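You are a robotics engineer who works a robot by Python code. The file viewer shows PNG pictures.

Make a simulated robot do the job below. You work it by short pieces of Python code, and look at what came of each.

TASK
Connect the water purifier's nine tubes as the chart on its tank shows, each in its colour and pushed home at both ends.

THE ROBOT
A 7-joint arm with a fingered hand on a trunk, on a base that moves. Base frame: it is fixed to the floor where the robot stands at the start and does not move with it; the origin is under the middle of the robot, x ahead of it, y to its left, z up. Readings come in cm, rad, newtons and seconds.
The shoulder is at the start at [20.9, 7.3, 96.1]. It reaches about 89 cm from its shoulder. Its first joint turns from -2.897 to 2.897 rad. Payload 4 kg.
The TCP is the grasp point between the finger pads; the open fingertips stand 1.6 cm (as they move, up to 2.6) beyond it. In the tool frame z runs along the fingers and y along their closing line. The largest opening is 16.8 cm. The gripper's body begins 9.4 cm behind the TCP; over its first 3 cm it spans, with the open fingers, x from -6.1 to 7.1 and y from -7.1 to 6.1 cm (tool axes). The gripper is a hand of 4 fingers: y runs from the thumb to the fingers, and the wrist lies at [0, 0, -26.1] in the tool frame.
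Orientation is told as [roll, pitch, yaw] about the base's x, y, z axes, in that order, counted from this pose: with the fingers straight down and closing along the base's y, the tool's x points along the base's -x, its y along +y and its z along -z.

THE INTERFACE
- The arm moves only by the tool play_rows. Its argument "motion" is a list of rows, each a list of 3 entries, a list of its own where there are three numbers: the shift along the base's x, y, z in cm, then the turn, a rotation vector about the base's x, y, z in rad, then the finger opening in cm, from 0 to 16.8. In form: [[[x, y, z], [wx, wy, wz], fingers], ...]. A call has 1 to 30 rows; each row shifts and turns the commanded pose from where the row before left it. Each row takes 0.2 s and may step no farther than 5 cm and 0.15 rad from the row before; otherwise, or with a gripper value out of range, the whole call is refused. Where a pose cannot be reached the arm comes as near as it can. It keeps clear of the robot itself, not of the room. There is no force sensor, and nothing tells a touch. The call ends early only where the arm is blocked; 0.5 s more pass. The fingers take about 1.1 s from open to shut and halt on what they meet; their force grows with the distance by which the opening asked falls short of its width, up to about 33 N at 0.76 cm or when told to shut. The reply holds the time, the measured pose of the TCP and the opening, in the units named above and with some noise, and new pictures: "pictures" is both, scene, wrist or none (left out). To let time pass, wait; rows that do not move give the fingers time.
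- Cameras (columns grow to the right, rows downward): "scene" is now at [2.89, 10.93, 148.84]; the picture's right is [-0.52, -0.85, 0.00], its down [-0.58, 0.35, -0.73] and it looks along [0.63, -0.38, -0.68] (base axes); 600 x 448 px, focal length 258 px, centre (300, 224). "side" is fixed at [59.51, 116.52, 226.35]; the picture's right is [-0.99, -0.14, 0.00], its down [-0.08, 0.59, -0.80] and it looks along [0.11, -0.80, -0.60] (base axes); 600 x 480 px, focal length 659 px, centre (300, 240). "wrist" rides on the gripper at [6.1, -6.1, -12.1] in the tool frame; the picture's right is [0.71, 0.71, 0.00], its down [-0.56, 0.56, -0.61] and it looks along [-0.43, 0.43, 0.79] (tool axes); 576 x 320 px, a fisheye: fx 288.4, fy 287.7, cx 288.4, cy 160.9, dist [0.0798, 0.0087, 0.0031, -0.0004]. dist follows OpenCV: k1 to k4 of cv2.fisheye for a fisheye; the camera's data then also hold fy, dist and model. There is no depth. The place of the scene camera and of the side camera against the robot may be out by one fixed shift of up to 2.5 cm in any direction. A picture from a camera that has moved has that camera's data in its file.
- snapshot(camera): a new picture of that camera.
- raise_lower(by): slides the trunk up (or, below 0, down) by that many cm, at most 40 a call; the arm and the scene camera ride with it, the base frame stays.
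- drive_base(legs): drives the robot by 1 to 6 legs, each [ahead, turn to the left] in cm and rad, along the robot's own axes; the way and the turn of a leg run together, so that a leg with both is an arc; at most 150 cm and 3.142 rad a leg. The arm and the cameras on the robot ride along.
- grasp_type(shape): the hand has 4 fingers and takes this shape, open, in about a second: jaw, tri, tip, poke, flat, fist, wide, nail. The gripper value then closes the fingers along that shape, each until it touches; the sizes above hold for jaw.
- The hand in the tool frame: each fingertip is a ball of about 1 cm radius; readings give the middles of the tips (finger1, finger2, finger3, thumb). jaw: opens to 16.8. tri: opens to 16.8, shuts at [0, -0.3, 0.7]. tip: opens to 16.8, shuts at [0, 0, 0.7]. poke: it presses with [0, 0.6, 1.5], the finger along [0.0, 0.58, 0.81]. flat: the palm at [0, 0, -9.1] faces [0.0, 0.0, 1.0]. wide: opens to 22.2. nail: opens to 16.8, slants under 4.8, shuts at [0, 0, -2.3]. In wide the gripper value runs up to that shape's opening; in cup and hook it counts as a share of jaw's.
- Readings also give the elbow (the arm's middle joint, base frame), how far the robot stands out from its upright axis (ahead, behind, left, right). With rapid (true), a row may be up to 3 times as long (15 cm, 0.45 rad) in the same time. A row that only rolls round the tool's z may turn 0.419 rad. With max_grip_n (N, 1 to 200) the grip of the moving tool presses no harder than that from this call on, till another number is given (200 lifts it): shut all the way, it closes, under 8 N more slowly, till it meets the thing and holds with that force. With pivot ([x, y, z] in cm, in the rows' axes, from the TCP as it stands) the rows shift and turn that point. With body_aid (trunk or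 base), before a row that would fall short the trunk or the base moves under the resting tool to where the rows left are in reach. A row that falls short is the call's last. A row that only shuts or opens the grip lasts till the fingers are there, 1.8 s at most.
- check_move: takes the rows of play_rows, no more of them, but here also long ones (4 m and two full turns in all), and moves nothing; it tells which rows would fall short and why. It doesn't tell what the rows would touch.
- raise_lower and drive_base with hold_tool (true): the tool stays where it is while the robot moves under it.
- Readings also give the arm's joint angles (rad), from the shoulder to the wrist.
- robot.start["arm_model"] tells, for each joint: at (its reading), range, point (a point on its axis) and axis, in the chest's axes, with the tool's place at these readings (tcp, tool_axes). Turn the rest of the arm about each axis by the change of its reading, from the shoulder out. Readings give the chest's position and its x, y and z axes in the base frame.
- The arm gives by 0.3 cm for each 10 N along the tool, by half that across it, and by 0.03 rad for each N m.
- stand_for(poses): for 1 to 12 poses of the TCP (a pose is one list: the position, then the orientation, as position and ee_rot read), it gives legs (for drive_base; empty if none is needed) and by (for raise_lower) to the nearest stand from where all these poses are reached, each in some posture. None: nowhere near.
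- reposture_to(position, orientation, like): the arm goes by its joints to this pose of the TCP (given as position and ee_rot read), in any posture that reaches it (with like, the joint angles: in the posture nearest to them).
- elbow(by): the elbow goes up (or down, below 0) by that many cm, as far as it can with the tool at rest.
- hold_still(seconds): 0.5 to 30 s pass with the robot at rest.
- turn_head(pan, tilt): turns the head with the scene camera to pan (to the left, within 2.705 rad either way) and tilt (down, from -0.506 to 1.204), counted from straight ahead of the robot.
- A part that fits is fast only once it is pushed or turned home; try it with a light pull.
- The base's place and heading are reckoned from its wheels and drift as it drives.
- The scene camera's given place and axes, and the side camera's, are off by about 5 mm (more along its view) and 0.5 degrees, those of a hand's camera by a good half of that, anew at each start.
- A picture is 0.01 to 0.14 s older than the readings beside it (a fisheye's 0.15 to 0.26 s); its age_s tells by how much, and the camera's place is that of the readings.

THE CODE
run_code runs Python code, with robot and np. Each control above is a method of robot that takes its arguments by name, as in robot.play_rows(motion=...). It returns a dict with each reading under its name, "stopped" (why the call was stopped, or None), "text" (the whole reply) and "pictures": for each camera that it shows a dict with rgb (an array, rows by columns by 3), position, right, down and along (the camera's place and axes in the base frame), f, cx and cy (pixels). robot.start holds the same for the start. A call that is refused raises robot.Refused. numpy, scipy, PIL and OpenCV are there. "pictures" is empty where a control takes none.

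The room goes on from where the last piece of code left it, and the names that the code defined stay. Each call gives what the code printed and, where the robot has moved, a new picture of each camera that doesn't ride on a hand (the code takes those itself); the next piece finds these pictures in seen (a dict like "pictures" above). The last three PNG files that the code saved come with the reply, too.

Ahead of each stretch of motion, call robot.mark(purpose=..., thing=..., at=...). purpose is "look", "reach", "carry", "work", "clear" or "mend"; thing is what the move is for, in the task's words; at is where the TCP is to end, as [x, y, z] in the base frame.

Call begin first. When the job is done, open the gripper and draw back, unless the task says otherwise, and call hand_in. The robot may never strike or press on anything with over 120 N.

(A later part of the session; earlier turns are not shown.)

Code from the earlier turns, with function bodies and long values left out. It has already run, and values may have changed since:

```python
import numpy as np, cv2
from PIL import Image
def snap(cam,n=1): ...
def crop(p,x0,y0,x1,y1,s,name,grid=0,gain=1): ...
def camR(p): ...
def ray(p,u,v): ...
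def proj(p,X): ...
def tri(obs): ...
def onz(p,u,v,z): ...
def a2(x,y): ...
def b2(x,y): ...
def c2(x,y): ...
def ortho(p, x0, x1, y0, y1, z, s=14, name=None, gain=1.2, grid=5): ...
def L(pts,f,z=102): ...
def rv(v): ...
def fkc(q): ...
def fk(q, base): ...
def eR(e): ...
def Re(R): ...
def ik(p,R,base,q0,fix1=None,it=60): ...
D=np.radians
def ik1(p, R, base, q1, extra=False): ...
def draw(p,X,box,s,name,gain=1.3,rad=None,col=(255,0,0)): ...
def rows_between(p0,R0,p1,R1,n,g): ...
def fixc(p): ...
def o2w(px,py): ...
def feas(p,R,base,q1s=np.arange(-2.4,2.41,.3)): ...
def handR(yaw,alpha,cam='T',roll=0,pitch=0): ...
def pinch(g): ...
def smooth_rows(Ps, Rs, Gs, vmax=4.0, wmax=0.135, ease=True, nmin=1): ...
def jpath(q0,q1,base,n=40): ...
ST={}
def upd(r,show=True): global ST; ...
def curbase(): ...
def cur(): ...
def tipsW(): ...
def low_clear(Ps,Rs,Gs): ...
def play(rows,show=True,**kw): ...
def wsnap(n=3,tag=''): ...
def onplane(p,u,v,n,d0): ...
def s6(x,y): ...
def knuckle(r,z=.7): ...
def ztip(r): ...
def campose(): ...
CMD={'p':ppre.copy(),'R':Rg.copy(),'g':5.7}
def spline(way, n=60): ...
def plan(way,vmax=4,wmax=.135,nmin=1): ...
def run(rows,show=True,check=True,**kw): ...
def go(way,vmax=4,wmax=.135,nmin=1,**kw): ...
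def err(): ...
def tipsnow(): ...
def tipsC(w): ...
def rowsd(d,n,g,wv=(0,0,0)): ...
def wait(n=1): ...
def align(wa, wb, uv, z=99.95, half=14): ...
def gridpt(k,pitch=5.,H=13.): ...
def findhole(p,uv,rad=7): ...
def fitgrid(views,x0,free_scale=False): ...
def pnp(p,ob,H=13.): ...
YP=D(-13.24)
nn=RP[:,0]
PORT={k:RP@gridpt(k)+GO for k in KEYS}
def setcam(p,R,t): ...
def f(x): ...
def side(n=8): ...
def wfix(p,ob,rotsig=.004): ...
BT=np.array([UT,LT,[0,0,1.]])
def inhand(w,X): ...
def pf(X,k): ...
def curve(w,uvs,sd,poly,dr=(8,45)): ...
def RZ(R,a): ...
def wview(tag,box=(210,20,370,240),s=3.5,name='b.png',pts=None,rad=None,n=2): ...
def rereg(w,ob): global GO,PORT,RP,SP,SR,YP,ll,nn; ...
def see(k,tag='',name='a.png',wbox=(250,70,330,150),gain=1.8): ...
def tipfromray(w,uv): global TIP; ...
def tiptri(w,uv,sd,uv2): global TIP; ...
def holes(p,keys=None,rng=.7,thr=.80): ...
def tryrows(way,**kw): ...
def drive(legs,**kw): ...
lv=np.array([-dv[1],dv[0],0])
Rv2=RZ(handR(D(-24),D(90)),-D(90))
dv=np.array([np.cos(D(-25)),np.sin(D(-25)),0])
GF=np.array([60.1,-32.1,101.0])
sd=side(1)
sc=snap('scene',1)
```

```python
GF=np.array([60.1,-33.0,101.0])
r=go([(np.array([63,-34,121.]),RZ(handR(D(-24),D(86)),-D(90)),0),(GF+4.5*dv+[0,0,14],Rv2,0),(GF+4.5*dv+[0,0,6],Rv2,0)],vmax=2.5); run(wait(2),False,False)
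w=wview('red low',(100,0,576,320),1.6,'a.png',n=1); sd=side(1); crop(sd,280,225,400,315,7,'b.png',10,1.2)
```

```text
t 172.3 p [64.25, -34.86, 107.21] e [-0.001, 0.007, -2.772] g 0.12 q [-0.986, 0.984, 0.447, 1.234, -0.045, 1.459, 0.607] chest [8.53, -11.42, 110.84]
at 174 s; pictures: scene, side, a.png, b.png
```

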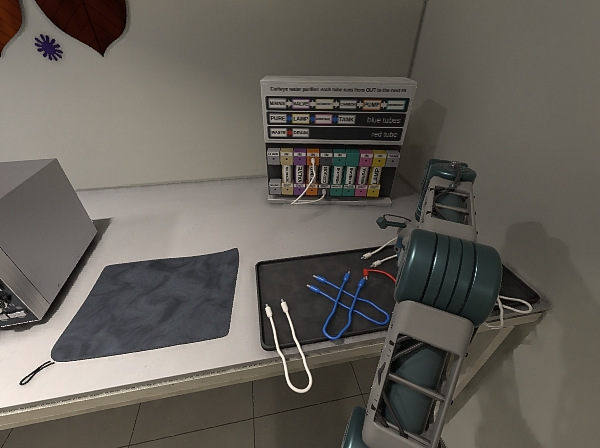

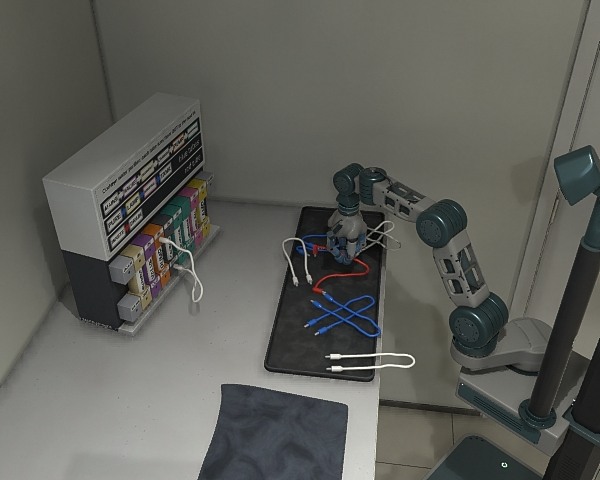

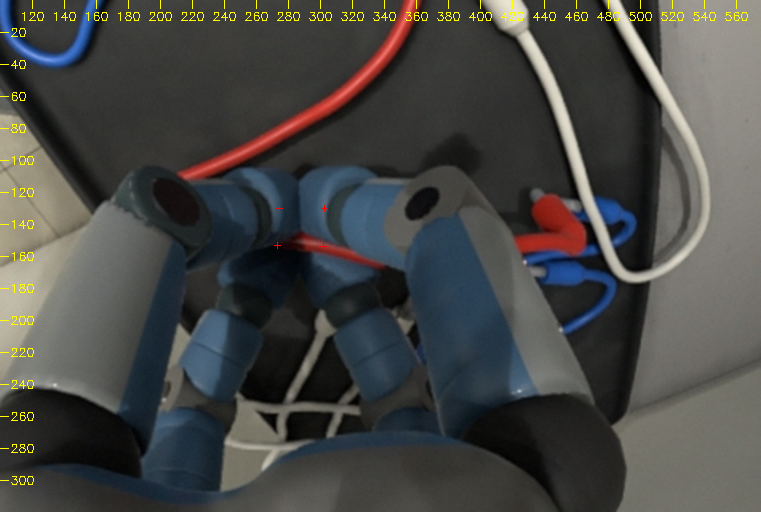

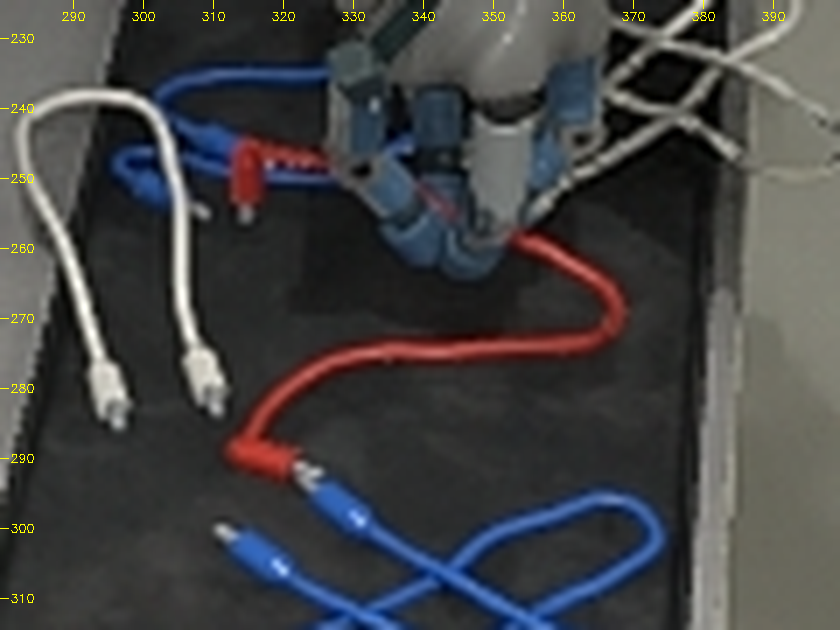

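```python
print(tri([(w,457,150),(sd,314.5,245.3)]))
dv=np.array([np.cos(D(-28)),np.sin(D(-28)),0]); p0=CMD['p'].copy()
r=go([(p0-.3*dv+[0,-.5,-3.6],Rv2,0),(p0-2.6*dv+[0,-1.2,-4.8],Rv2,0),(p0-5.3*dv+[0,-1.8,-5.9],Rv2,0)],vmax=1.3)
robot.mark(purpose='clear',thing='red tube',at=[float(x) for x in CMD['p']+[0,0,8]])
r=run(rowsd([0,0,0],2,3.8)+rowsd([0,0,3],1,3.8),show=False)
A=np.array([68.4,-25.1,99.95]); Rg=handR(D(-40),D(35)); pg=A-Rg@pinch(2.7); dv=np.array([np.cos(D(-40)),np.sin(D(-40)),0])
robot.mark(purpose='reach',thing='blue tube',at=[float(x) for x in pg])
r=go([(np.array([61,-29,110.]),RZ(handR(D(-30),D(70)),-D(55)),3.8),(pg-2*dv+[0,0,5],Rg,3.8)]); run(wait(1),False,False)
w=wview('over bl2b',(140,0,440,300),2.8,'a.png'); sd=side(4); crop(sd,280,225,400,315,7,'b.png',10,1.2)
```

```text
(array([ 73.67, -40.35, 105.67]), [0.13, 0.13])
t 175.9 p [59.65, -34.11, 101.27] e [0.002, 0.009, -2.775] g 0.12 q [-1.136, 1.211, 0.389, 1.51, -0.021, 1.237, 0.506] chest [8.62, -11.34, 110.33]  
t 182.7 p [67.21, -24.09, 106.55] e [-0.789, 0.617, 1.391] g 3.88 q [-1.712, 1.309, 0.11, 2.11, 0.375, 0.014, 2.632] chest [8.54, -11.28, 109.94]
at 183 s; pictures: scene, side, a.png, b.png
```

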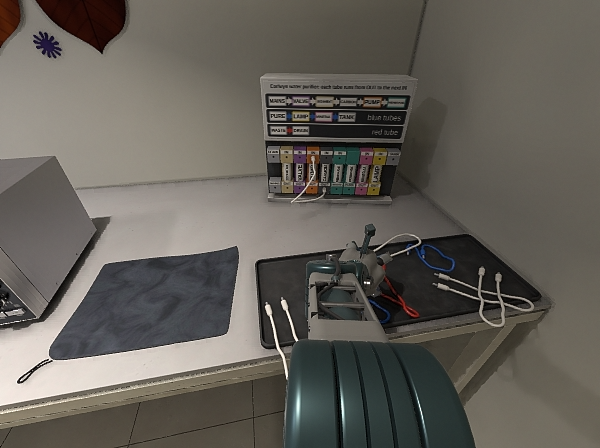

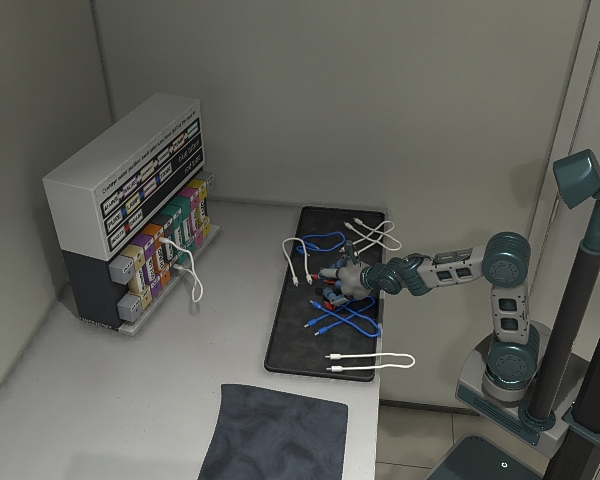

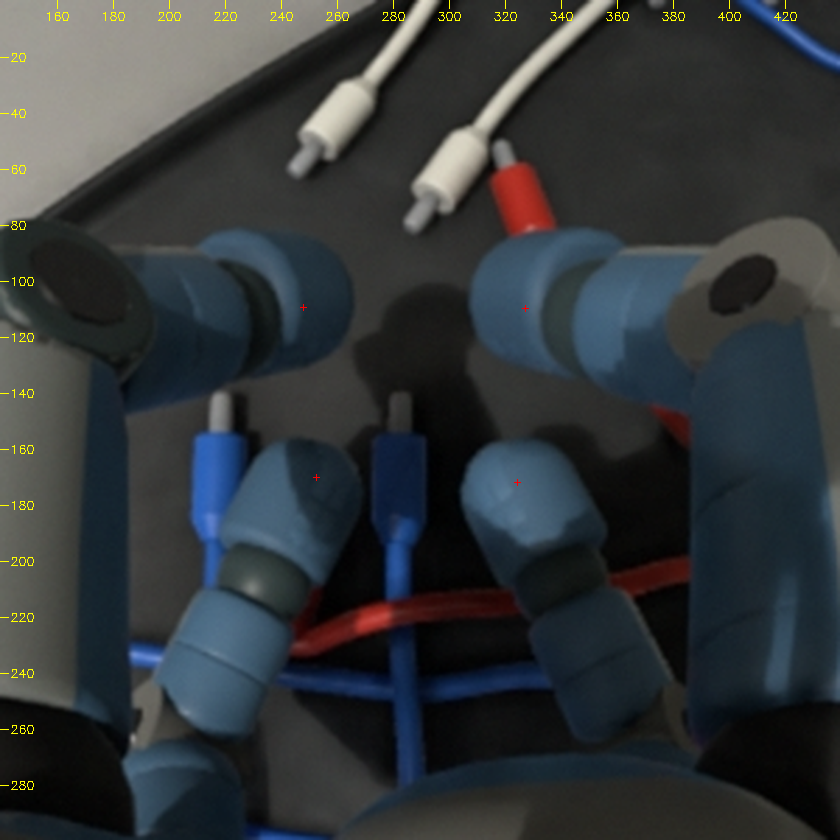

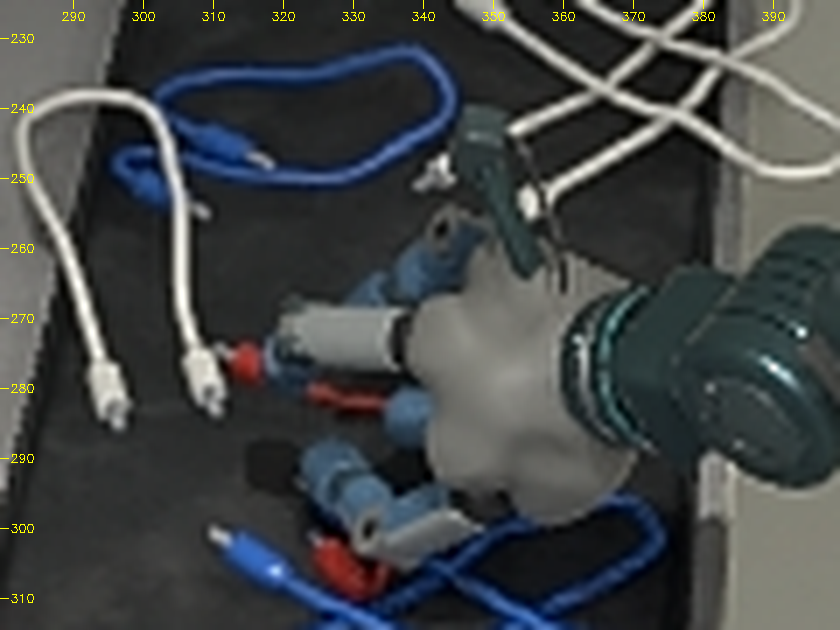

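```python
ZT=99.95
def plugpose(w,tip,back,zt=ZT,zb=ZT):
    T=onz(w,*tip,zt); B=onz(w,*back,zb); ax=(T-B)/np.linalg.norm(T-B); print('tip',T,'len',round(np.linalg.norm(T-B),2),'heading',round(np.degrees(np.arctan2(ax[1],ax[0])),1)); return T,ax
def pre(T,ax,al,h=3.,back=1.,g=3.8,dz=.2):
    yw=np.arctan2(ax[1],ax[0]); Rg=handR(yw,D(al)); G=T-3.05*ax+[0,0,dz]; return G-Rg@pinch(2.7)+[0,0,h]-back*ax*[1,1,0],Rg,g
def poff():  # camera-derived pose minus command
    return campose()[0]-CMD['p']
T,ax=plugpose(w,(319,53),(328,81))
way=pre(T,ax,45,2.6,.5); robot.mark(purpose='mend',thing='red tube',at=[float(x) for x in way[0]-[0,0,2.6]])
r=go([way],vmax=2.5); run(wait(1),False,False)
w=wview('over red plug',(200,60,380,250),4,'a.png')
ortho(side(2),55,118,-12,40,99.1,9,'b.png',1.0)
```

```text
tip [ 74.21 -33.56  99.95] len 3.04 heading -28.2
t 184.5 p [71.6, -32.05, 104.33] e [-0.617, 0.526, 1.689] g 3.88 q [-1.351, 1.307, 0.209, 1.923, -0.072, 0.225, 2.302] chest [8.52, -11.27, 109.94]
at 185 s; pictures: scene, side, a.png, b.png
```

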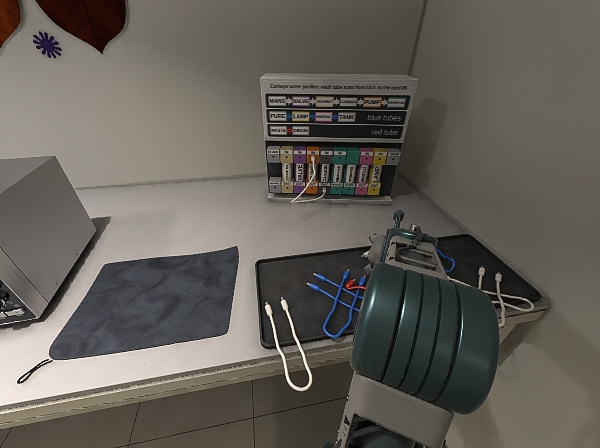

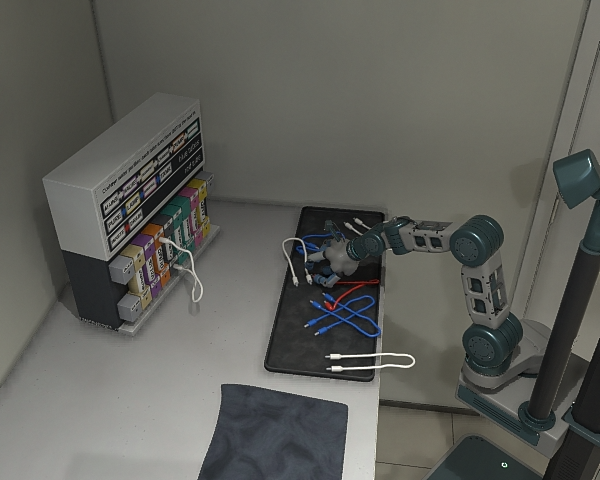

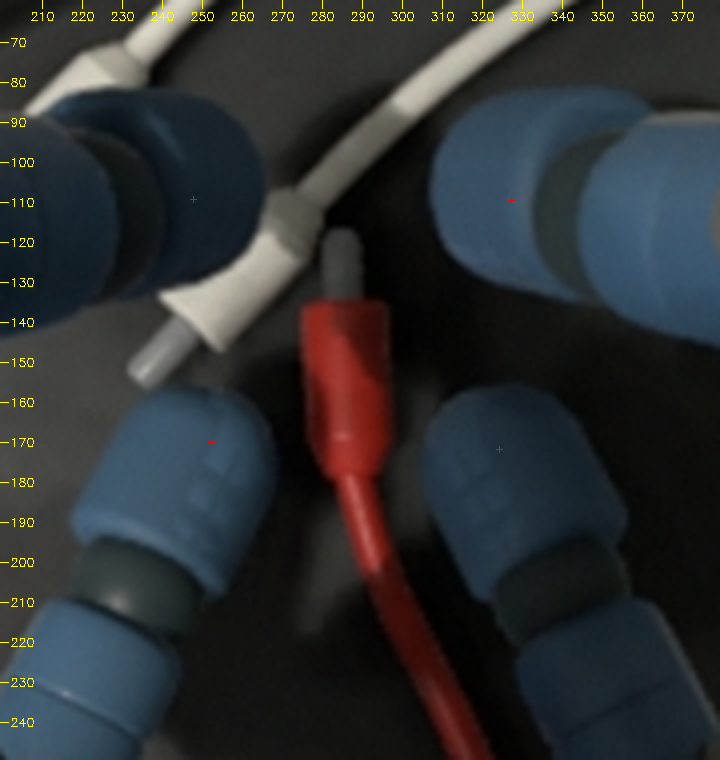

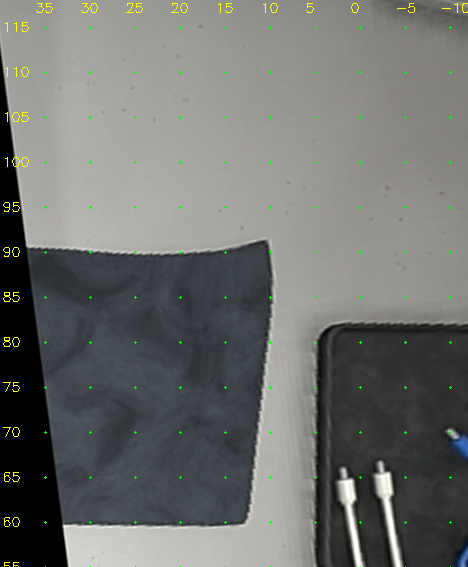

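```python
LOFF=.08  # the fingers' true middle lies this much to the left of the nominal one
def descend(w,T,ax,al,floor,along=3.05,g=3.7,side=0.):
    yw=np.arctan2(ax[1],ax[0]); Rg=handR(yw,D(al)); lv=np.array([-np.sin(yw),np.cos(yw),0]); G=T-along*ax-(LOFF-side)*lv; G[2]=floor+.95
    Rc=Rg@w['Rt'].T@CMD['R'] if False else Rg
    pg=G-Rg@pinch(2.1); off=w['pt']-CMD['p']; pg[:2]-=off[:2]*.7; pg[2]-=.08
    mid=pg+[0,0,min(1.5,max(.6,(CMD['p'][2]-pg[2])/2))]
    return go([(mid,Rg,g),(pg+[0,0,.35],Rg,g)],vmax=1.4,wmax=.06,show=False)
def grip(F=15,g=1.8):
    r=run(rowsd([0,0,-.35],1,CMD['g'])+rowsd([0,0,0],1,g)+rowsd([0,0,0],2,g),max_grip_n=F,show=False); print('tips',np.array(ST['fingertips'])@BT.T, 'z',tipsW()[1:3,2])
T,ax=plugpose(w,(284.8,120.5),(287.3,178.5))
descend(w,T,ax,45,99.26); grip()
w=wview('red pinched',(220,60,360,220),3,'a.png')
robot.mark(purpose='carry',thing='red tube',at=[98,5,101.5])
r=go([(CMD['p']+[0,0,4],CMD['R'],1.8),(np.array([73,-30,118.]),handR(D(-20),D(45)),1.8),(np.array([77,-24,131.]),handR(D(-10),D(45)),1.8)],vmax=3.5); run(wait(2),False,False)
sd=side(1); crop(sd,240,130,420,350,4,'b.png',20,1.1)
```

```text
tip [ 74.06 -33.21  99.95] len 3.95 heading -26.0
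tips [[ 0.63 -0.63  0.16]
 [-1.28 -1.24  0.39]
 [-1.23  1.24  0.35]
 [ 0.74  0.78  0.14]] z [100.57 100.63]
t 194.0 p [76.94, -24.06, 130.99] e [-0.613, 0.526, 2.011] g 2.21 q [-0.979, 0.824, 0.155, 1.019, -0.545, 1.15, 2.637] chest [8.52, -11.44, 110.08]
at 195 s; pictures: scene, side, a.png, b.png
```

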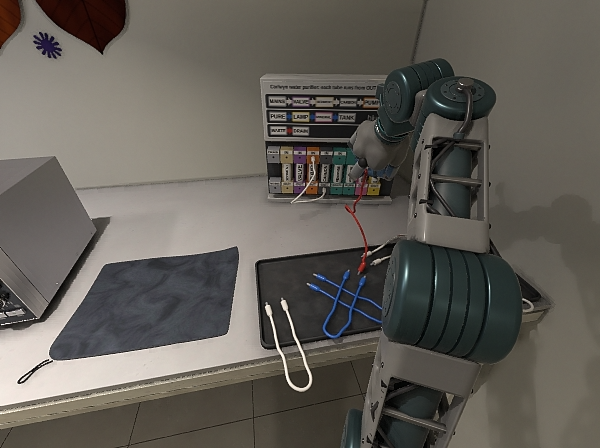

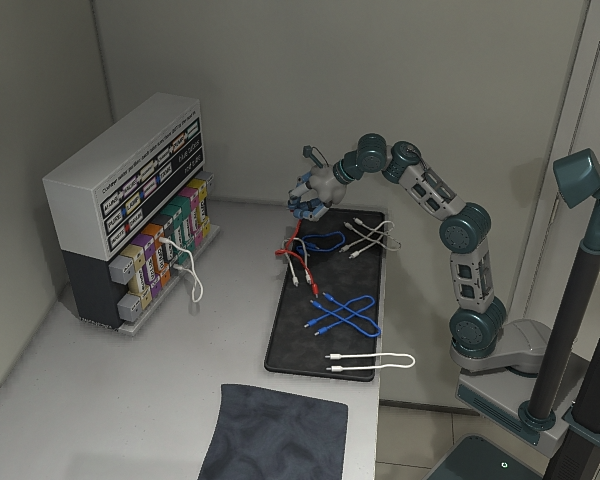

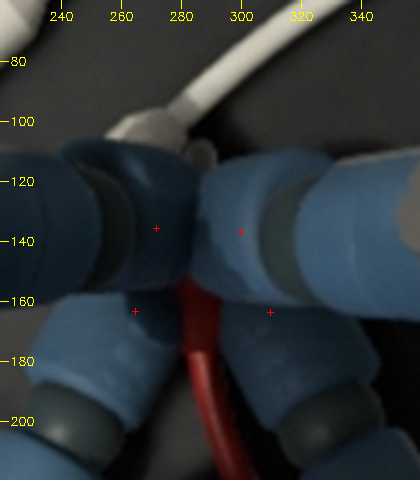

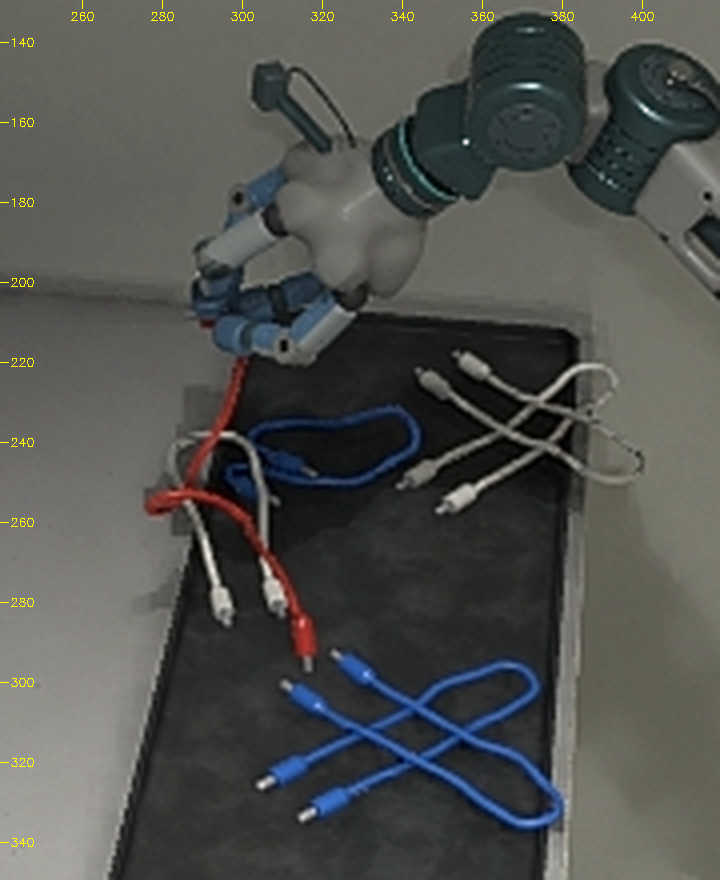

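```python
Rp_=handR(D(5),D(45))
way=[(np.array([76,-15,134.]),handR(D(0),D(35)),1.8),(np.array([72,8,134.]),handR(D(18),D(32)),1.8),(np.array([73,17,131.]),handR(D(22),D(35)),1.8),(np.array([83,13,118.]),handR(D(14),D(42)),1.8),(np.array([93,7.5,106.]),Rp_,1.8),(np.array([95,6.5,101.75]),Rp_,1.8)]
print(tryrows(way,vmax=3.2))
r=go(way,vmax=3.2)
if r:
    run(wait(1),False,False); sd=side(1); crop(sd,180,300,380,450,4,'b.png',20,1.1); w=wview('red parked',(200,60,380,250),3,'a.png')
```

```text
(27, 'every row is in reach')
t 204.1 p [94.96, 6.28, 101.75] e [-0.617, 0.523, 2.28] g 2.16 q [-1.358, 0.539, 0.904, 0.906, 0.07, 0.545, 2.382] chest [8.59, -11.29, 110.03]
at 206 s; pictures: scene, side, b.png, a.png
```

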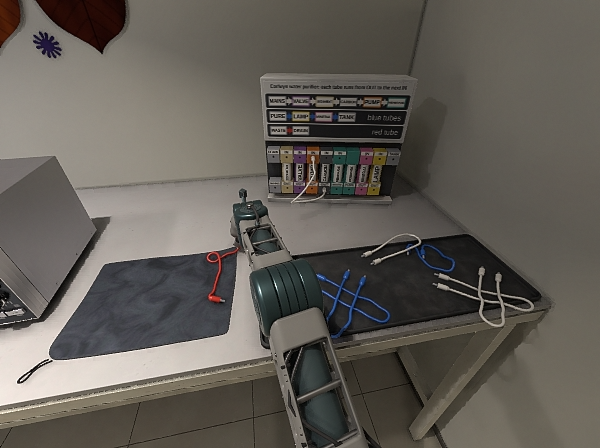

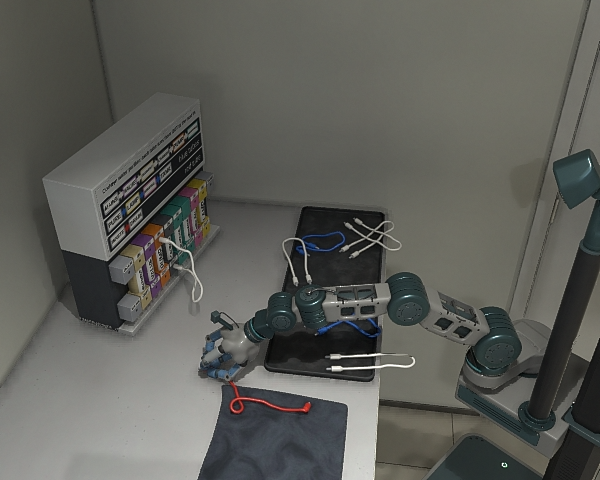

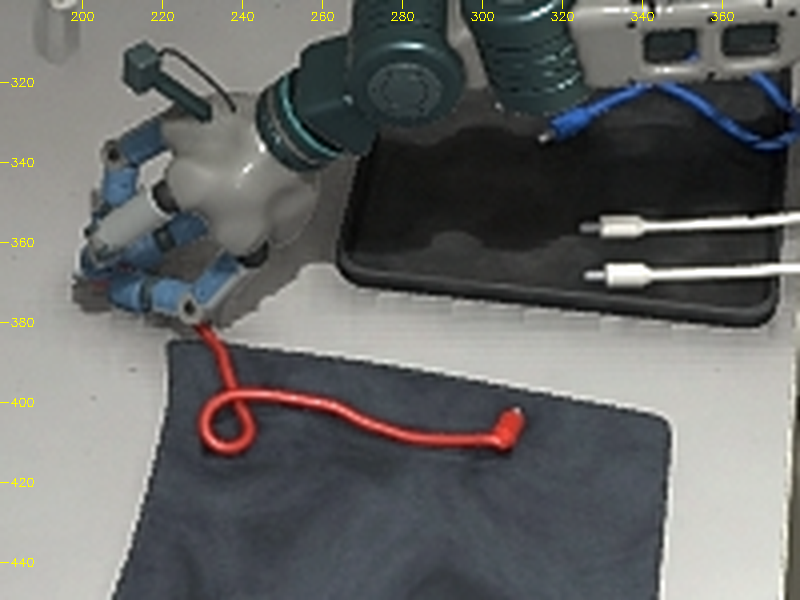

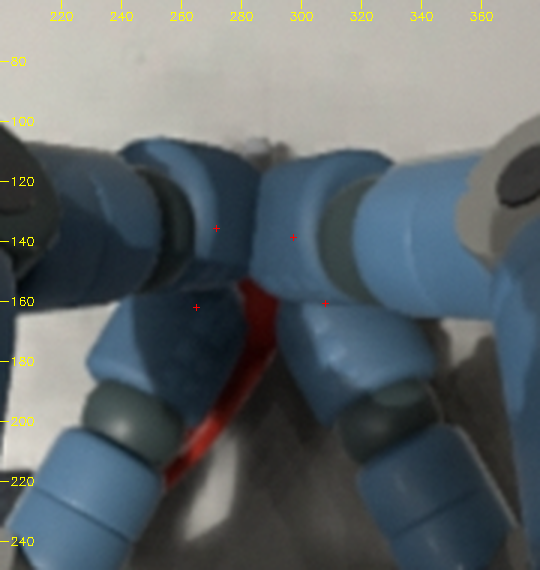

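```python
robot.mark(purpose='clear',thing='red tube',at=[93,6,108])
r=run(rowsd([0,0,.3],1,3.7)+rowsd([0,0,.3],1,3.7),show=False)
T=np.array([70.2,-26.0,ZT]); ax=np.array([np.cos(D(-40)),np.sin(D(-40)),0]); way=pre(T,ax,38,2.8,.5,3.7)
robot.mark(purpose='reach',thing='blue tube',at=[float(x) for x in way[0]-[0,0,2.8]])
r=go([(CMD['p']+[-1,0,5],CMD['R'],3.7),(np.array([78,-12,112.]),handR(D(-22),D(40)),3.7),way]); run(wait(1),False,False)
w=wview('over bl2b',(200,60,380,250),4,'a.png')
```

```text
t 210.2 p [67.78, -23.96, 104.41] e [-0.732, 0.596, 1.43] g 3.64 q [-1.784, 1.4, 0.211, 2.019, 0.346, 0.049, 2.618] chest [8.59, -11.3, 110.02]
at 210 s; pictures: scene, side, a.png
```

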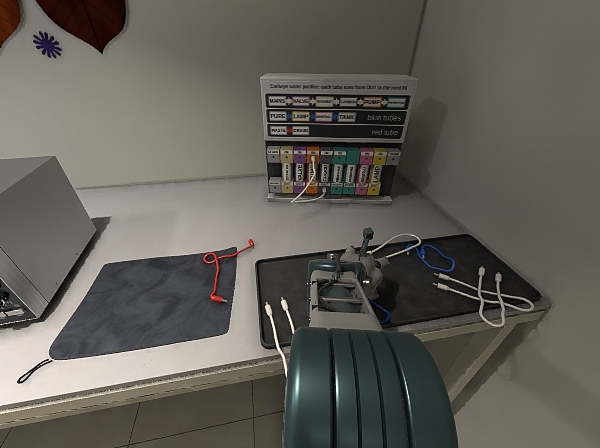

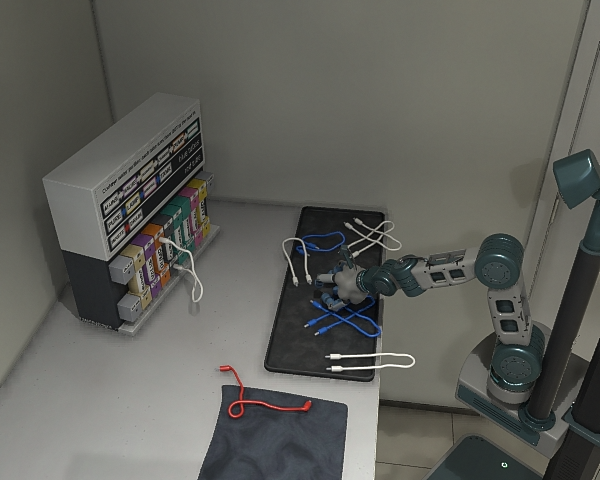

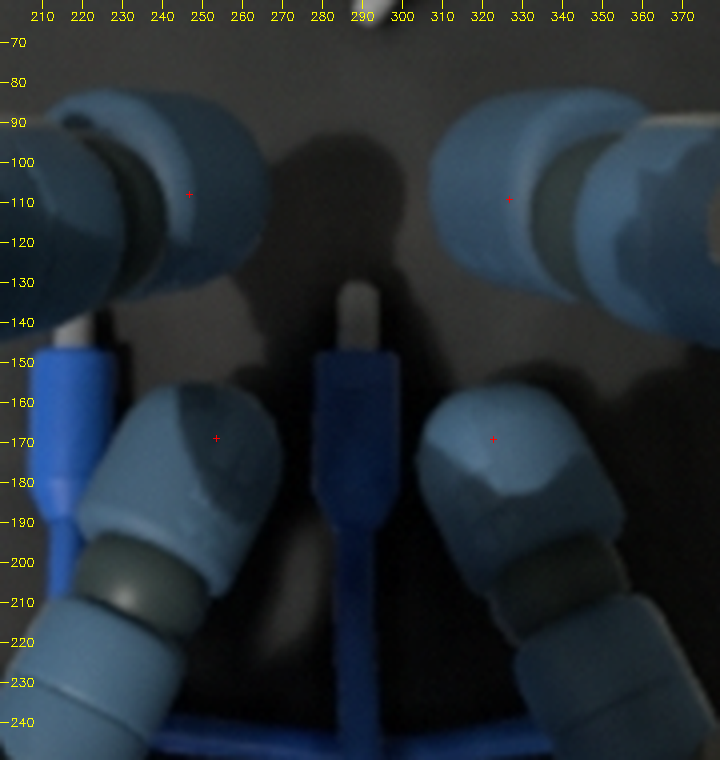

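```python
T,ax=plugpose(w,(289,133.7),(288.5,191))
descend(w,T,ax,38,99.26,along=3.2); run(wait(1),False,False); w=wview('astride',(220,60,360,220),3,'a.png'); print(tipsC(w)[1:3,2]); grip()
robot.mark(purpose='carry',thing='blue tube',at=[float(x) for x in PORT['b8']-3*nn])
r=go([(CMD['p']+[0,0,3],CMD['R'],1.8),(CMD['p']+[0,0,14],CMD['R'],1.8)],vmax=3.5); run(wait(1),False,False)
w=wview('lifted',(220,60,360,220),3,'b.png'); sd=side(1); crop(sd,280,220,400,350,5,'c.png',20,1.1)
```

```text
tip [ 69.63 -25.61  99.95] len 3.94 heading -40.3
[100.44 100.56]
tips [[ 1.29 -1.29  0.56]
 [-1.36 -1.35  0.73]
 [-1.36  1.34  0.66]
 [ 1.26  1.3   0.57]] z [100.53 100.58]
t 215.8 p [67.42, -23.83, 115.55] e [-0.739, 0.594, 1.418] g 1.84 q [-1.712, 1.304, 0.016, 1.843, 0.401, 0.4, 2.496] chest [8.53, -11.4, 110.03]
at 216 s; pictures: scene, side, a.png, b.png, c.png
```

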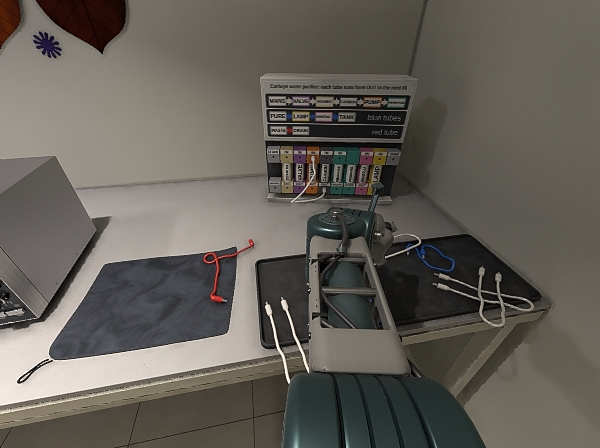

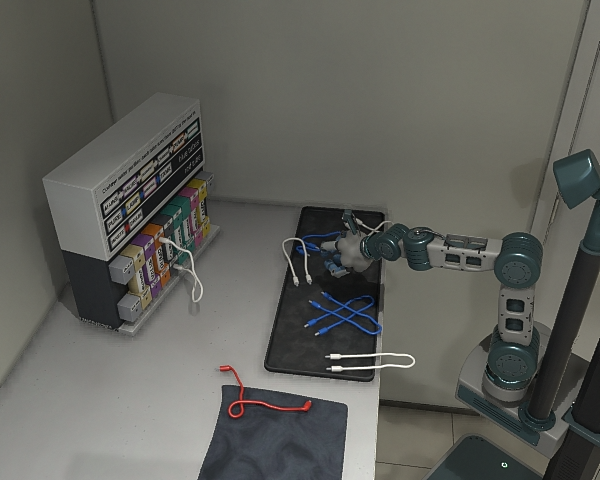

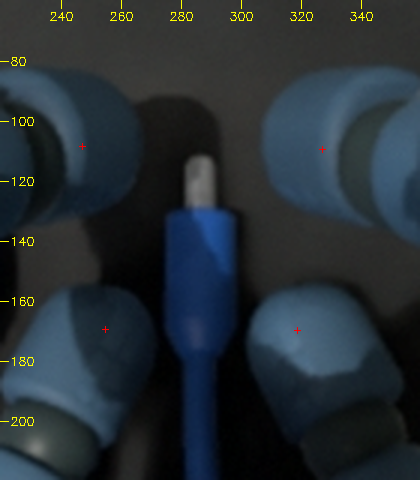

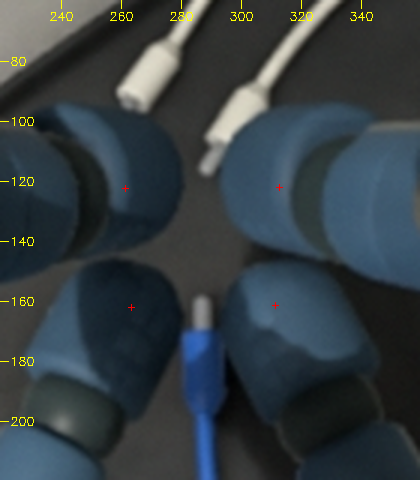

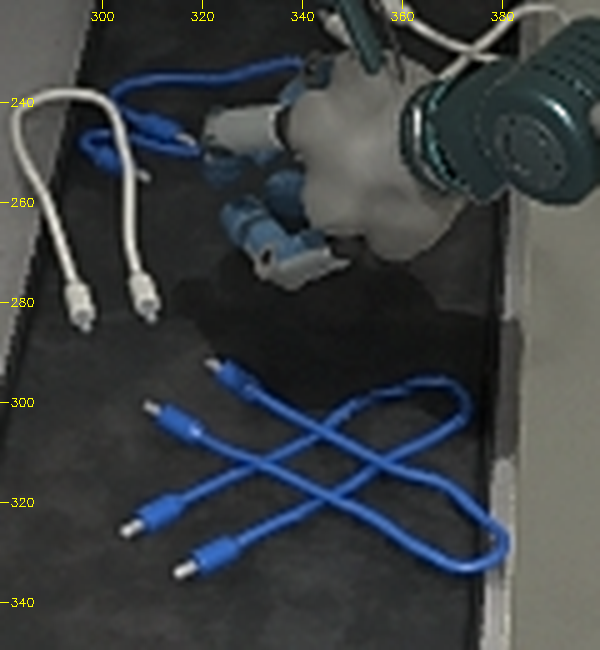

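```python
robot.mark(purpose='mend',thing='blue tube',at=[67.4,-23.8,101.6])
way=pre(T,ax,41,2.0,0,3.7); r=go([way],vmax=3.5,show=False); run(wait(1),False,False)
w=wview('over bl2b',(220,80,360,220),4,'a.png')
```

```text
at 218 s; pictures: scene, side, a.png
```

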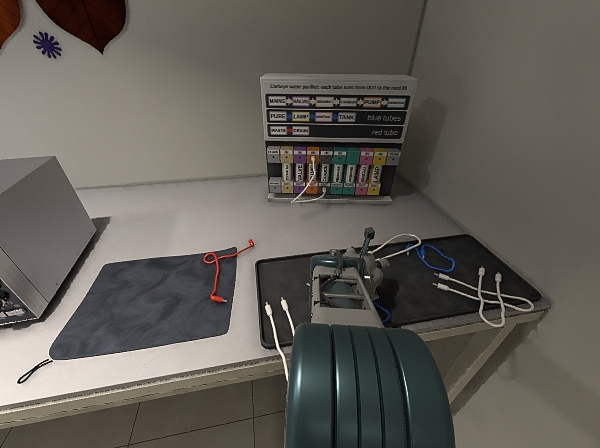

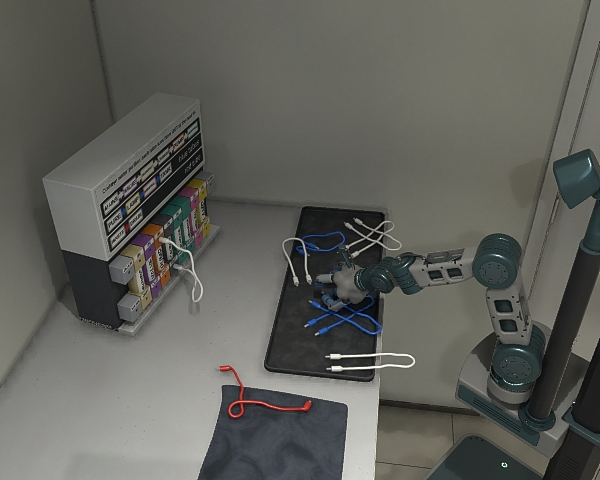

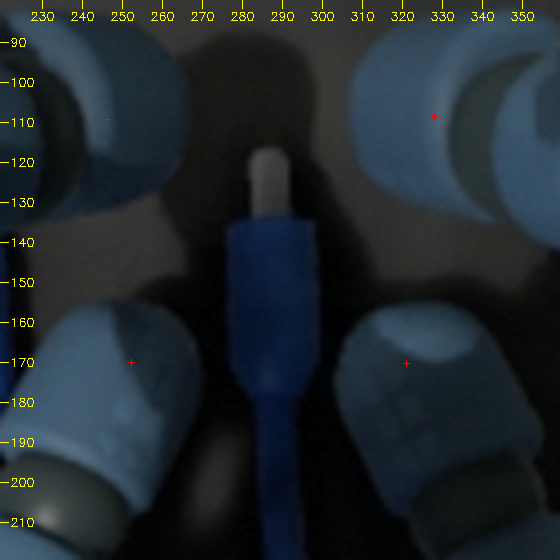

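```python
T,ax=plugpose(w,(286.7,120),(288.5,178.5))
descend(w,T,ax,41,99.3,along=3.1); run(wait(1),False,False); print(err(),tipsW()[1:3,2],np.array(ST['fingertips'])@BT.T); grip(15,1.0); print(err())
w=wview('pinched',(220,80,360,220),3,'a.png')
```

```text
tip [ 70.07 -25.96  99.95] len 3.92 heading -38.7
(array([ 0.08, -0.05,  0.47]), array([-0.  , -0.01, -0.01])) [100.44 100.49] [[ 1.99 -2.04  0.68]
 [-1.9  -1.87  0.63]
 [-1.87  1.91  0.59]
 [ 2.    2.02  0.58]]
tips [[ 0.48 -0.49  0.29]
 [-1.18 -1.18  0.72]
 [-1.34  1.24  0.65]
 [ 0.73  0.8   0.36]] z [100.57 100.49]
(array([0.03, 0.11, 0.34]), array([-0.  , -0.  ,  0.01]))
at 225 s; pictures: scene, side, a.png
```

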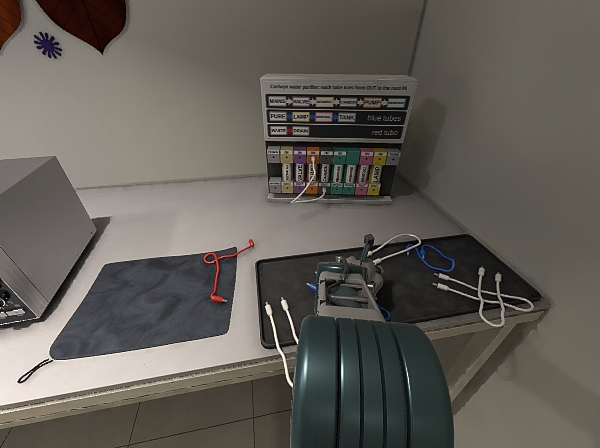

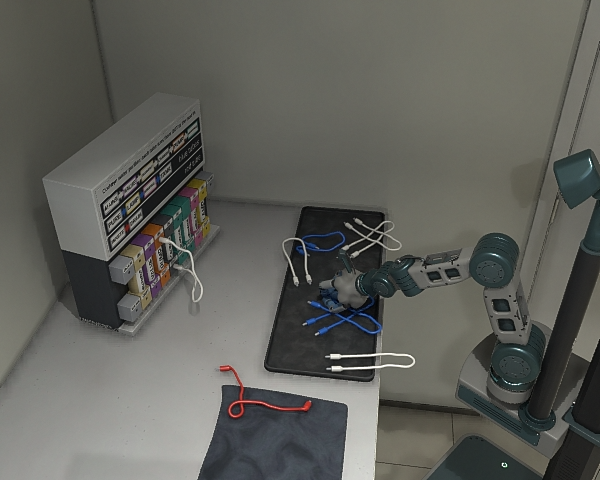

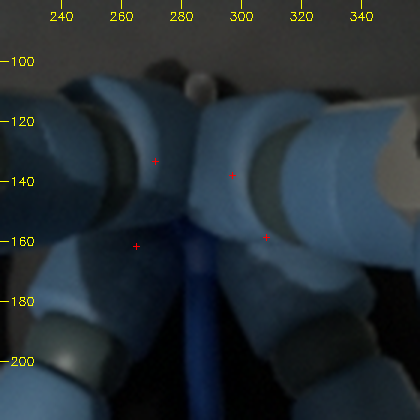

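```python
sc=snap('scene'); sd=side(6); w=wsnap(3,'x')
Image.fromarray(sc['rgb'].astype(np.uint8)).resize((1200,896),Image.LANCZOS).save('a.png')
Image.fromarray(np.clip(sd['rgb'],0,255).astype(np.uint8)).resize((1200,960),Image.LANCZOS).save('b.png')
Image.fromarray(np.clip(w['rgb'],0,255).astype(np.uint8)).resize((1152,640),Image.LANCZOS).save('c.png')
```

```text
at 225 s; pictures: a.png, b.png, c.png
```

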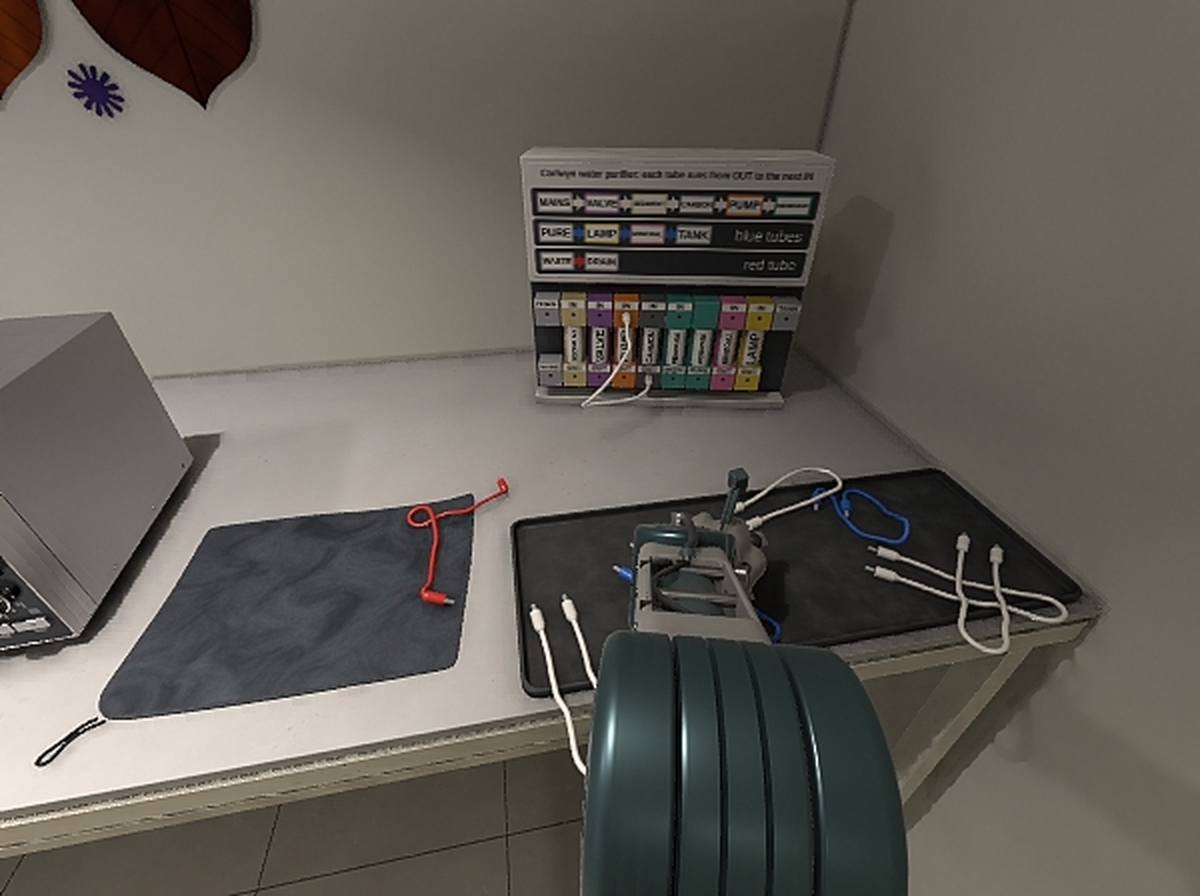

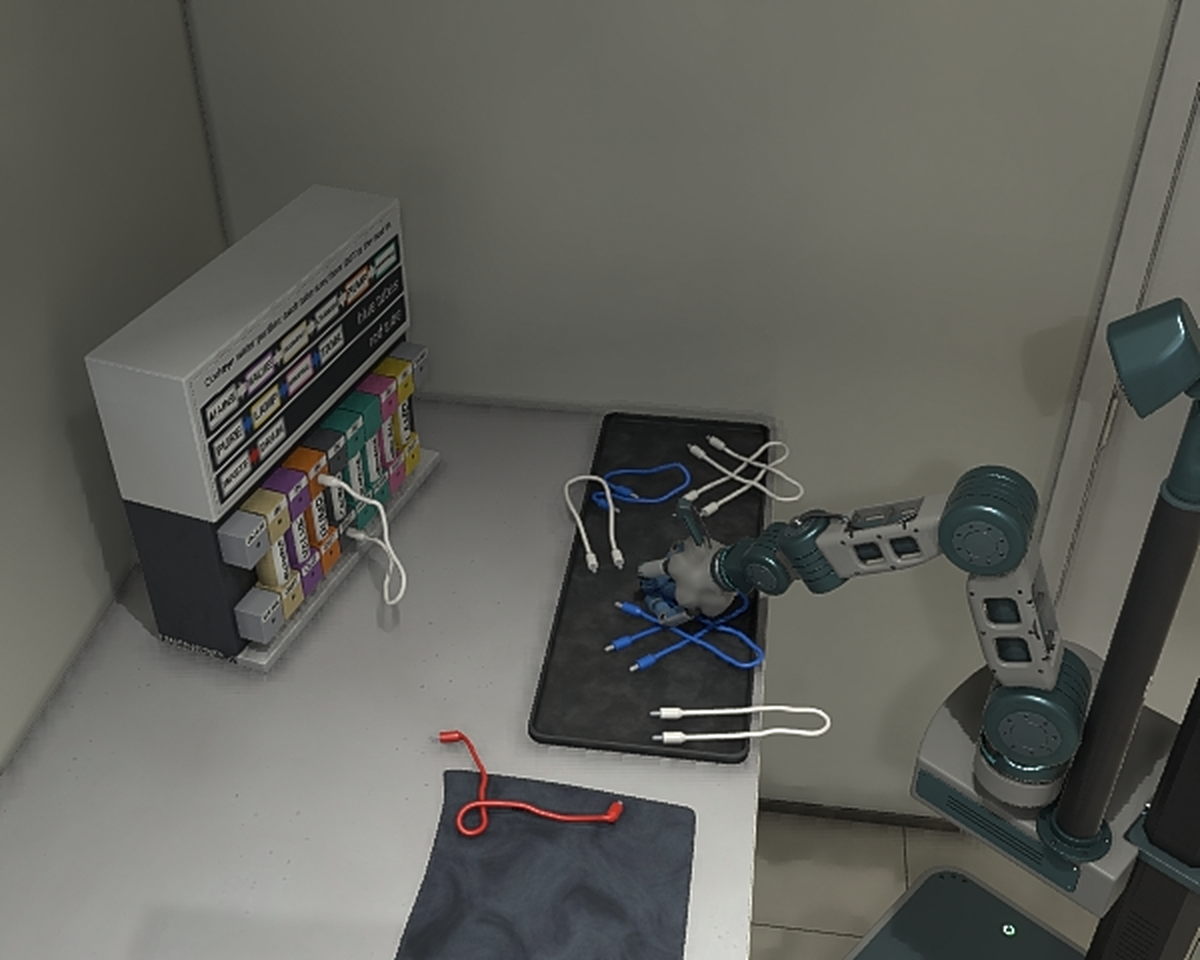

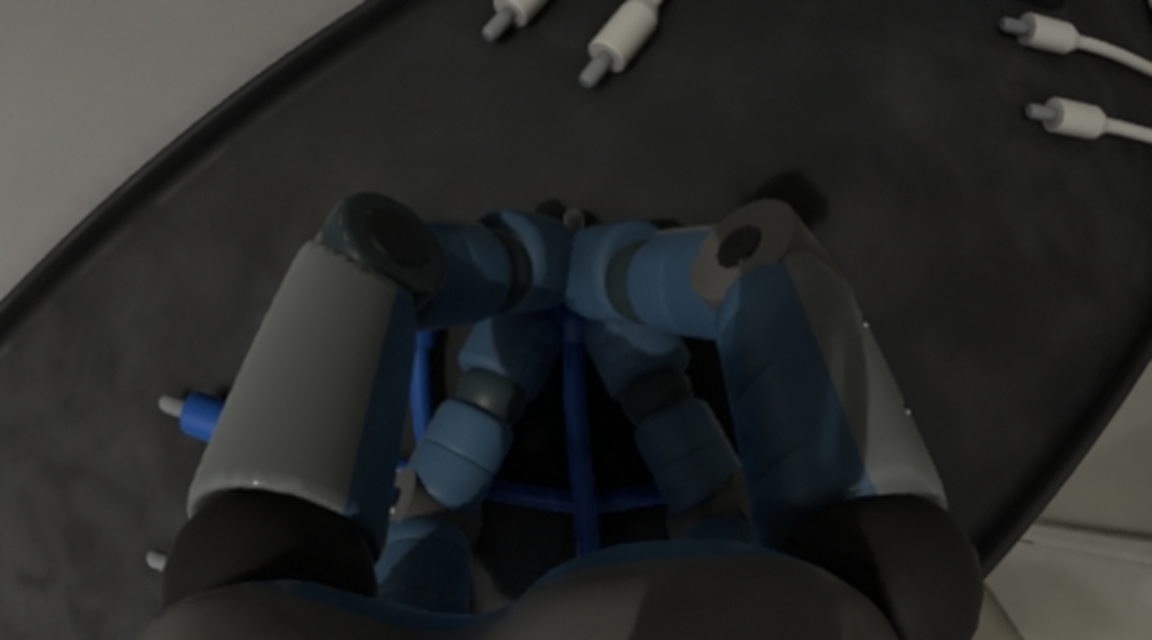

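```python
p0=CMD['p'].copy(); R0=CMD['R'].copy()
AL=41
way=[(p0+[0,0,2.5],R0,1.0),(np.array([68.5,-22.5,115]),handR(D(-33),D(AL),pitch=D(6)),1.0),(np.array([74,-21,137]),handR(D(-18),D(AL),pitch=D(25)),1.0)]
print(tryrows(way,vmax=4))
b=curbase(); print(b)
fb=[22.1,-21.5,-.64,110.1]
for P,pi in (((99,-35,137),25),((92,-33,128),20),((88,-33,116),10),((100,-42,108),0)):
    f=feas(np.array(P,float),handR(YP,D(AL),pitch=D(pi)),fb); print(P,[(a,b) for a,b,c in f[:5]])
```

```text
(11, 'every row is in reach')
[8.37, -11.36, np.float64(-0.6392809650397534), 110.05]
(99, -35, 137) [(np.float64(1.12), np.float64(-0.6)), (np.float64(1.06), np.float64(-0.9)), (np.float64(1.06), np.float64(-0.3)), (np.float64(0.88), np.float64(-0.0)), (np.float64(0.87), np.float64(-1.2))]
(92, -33, 128) [(np.float64(0.98), np.float64(-1.5)), (np.float64(0.81), np.float64(-0.0)), (np.float64(0.79), np.float64(-1.2)), (np.float64(0.76), np.float64(0.3)), (np.float64(0.68), np.float64(-1.8))]
(88, -33, 116) [(np.float64(0.67), np.float64(-1.5)), (np.float64(0.65), np.float64(0.3)), (np.float64(0.64), np.float64(-1.8)), (np.float64(0.63), np.float64(0.6)), (np.float64(0.48), np.float64(-1.2))]
(100, -42, 108) [(np.float64(1.09), np.float64(0.3)), (np.float64(1.02), np.float64(-1.2)), (np.float64(1.0), np.float64(-0.9)), (np.float64(0.97), np.float64(-0.0)), (np.float64(0.88), np.float64(-0.6))]
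at 225 s; pictures: scene, side
```

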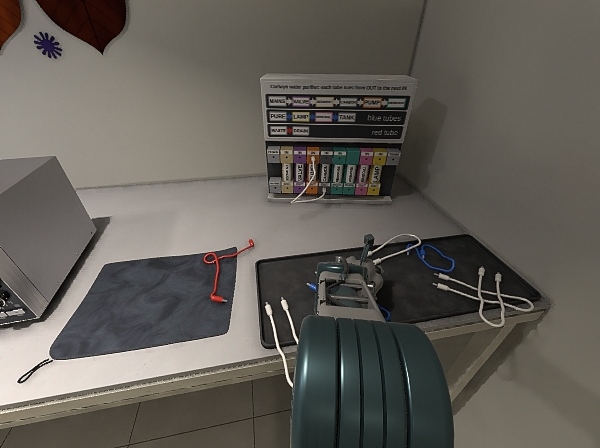

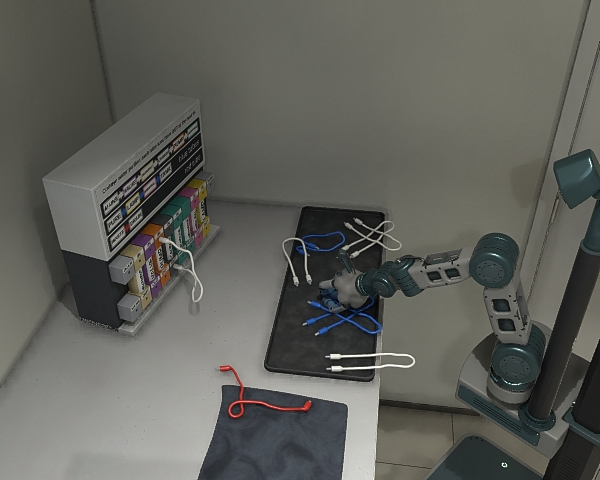

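```python
robot.mark(purpose='carry',thing='blue tube (LAMP OUT to MINERAL IN)',at=[74,-21,137])
r=go(way,vmax=3.2)
r=run(wait(3))
print(np.array(ST['fingertips'])@BT.T)
def look3(tag='',sbox=(200,100,450,400),cbox=(170,60,470,360),wb=(168,20,408,260)):
    sc=snap('scene',2); sd=side(6); w=wsnap(2,tag)
    crop(sd,*sbox,900/(sbox[3]-sbox[1]),'a.png',20,1.2); crop(sc,*cbox,900/(cbox[3]-cbox[1]),'b.png',20,1.2); crop(w,*wb,720/(wb[3]-wb[1]),'c.png',20,1.5)
    return sc,sd,w
sc,sd,w=look3('lift')
```

```text
t 228.4 p [73.91, -21.01, 137.01] e [-1.187, 0.749, 1.523] g 1.44 q [-1.497, 1.288, -0.127, 1.552, -0.12, 0.424, 2.375] chest [8.42, -11.39, 110.05]  
t 229.3 p [73.94, -20.99, 137.0] e [-1.189, 0.747, 1.521] g 1.44 q [-1.499, 1.288, -0.127, 1.553, -0.119, 0.421, 2.375] chest [8.43, -11.4, 110.05]  
[[ 0.48 -0.49  0.29]
 [-1.18 -1.18  0.72]
 [-1.34  1.24  0.65]
 [ 0.73  0.8   0.36]]
at 231 s; pictures: scene, side, a.png, b.png, c.png
```

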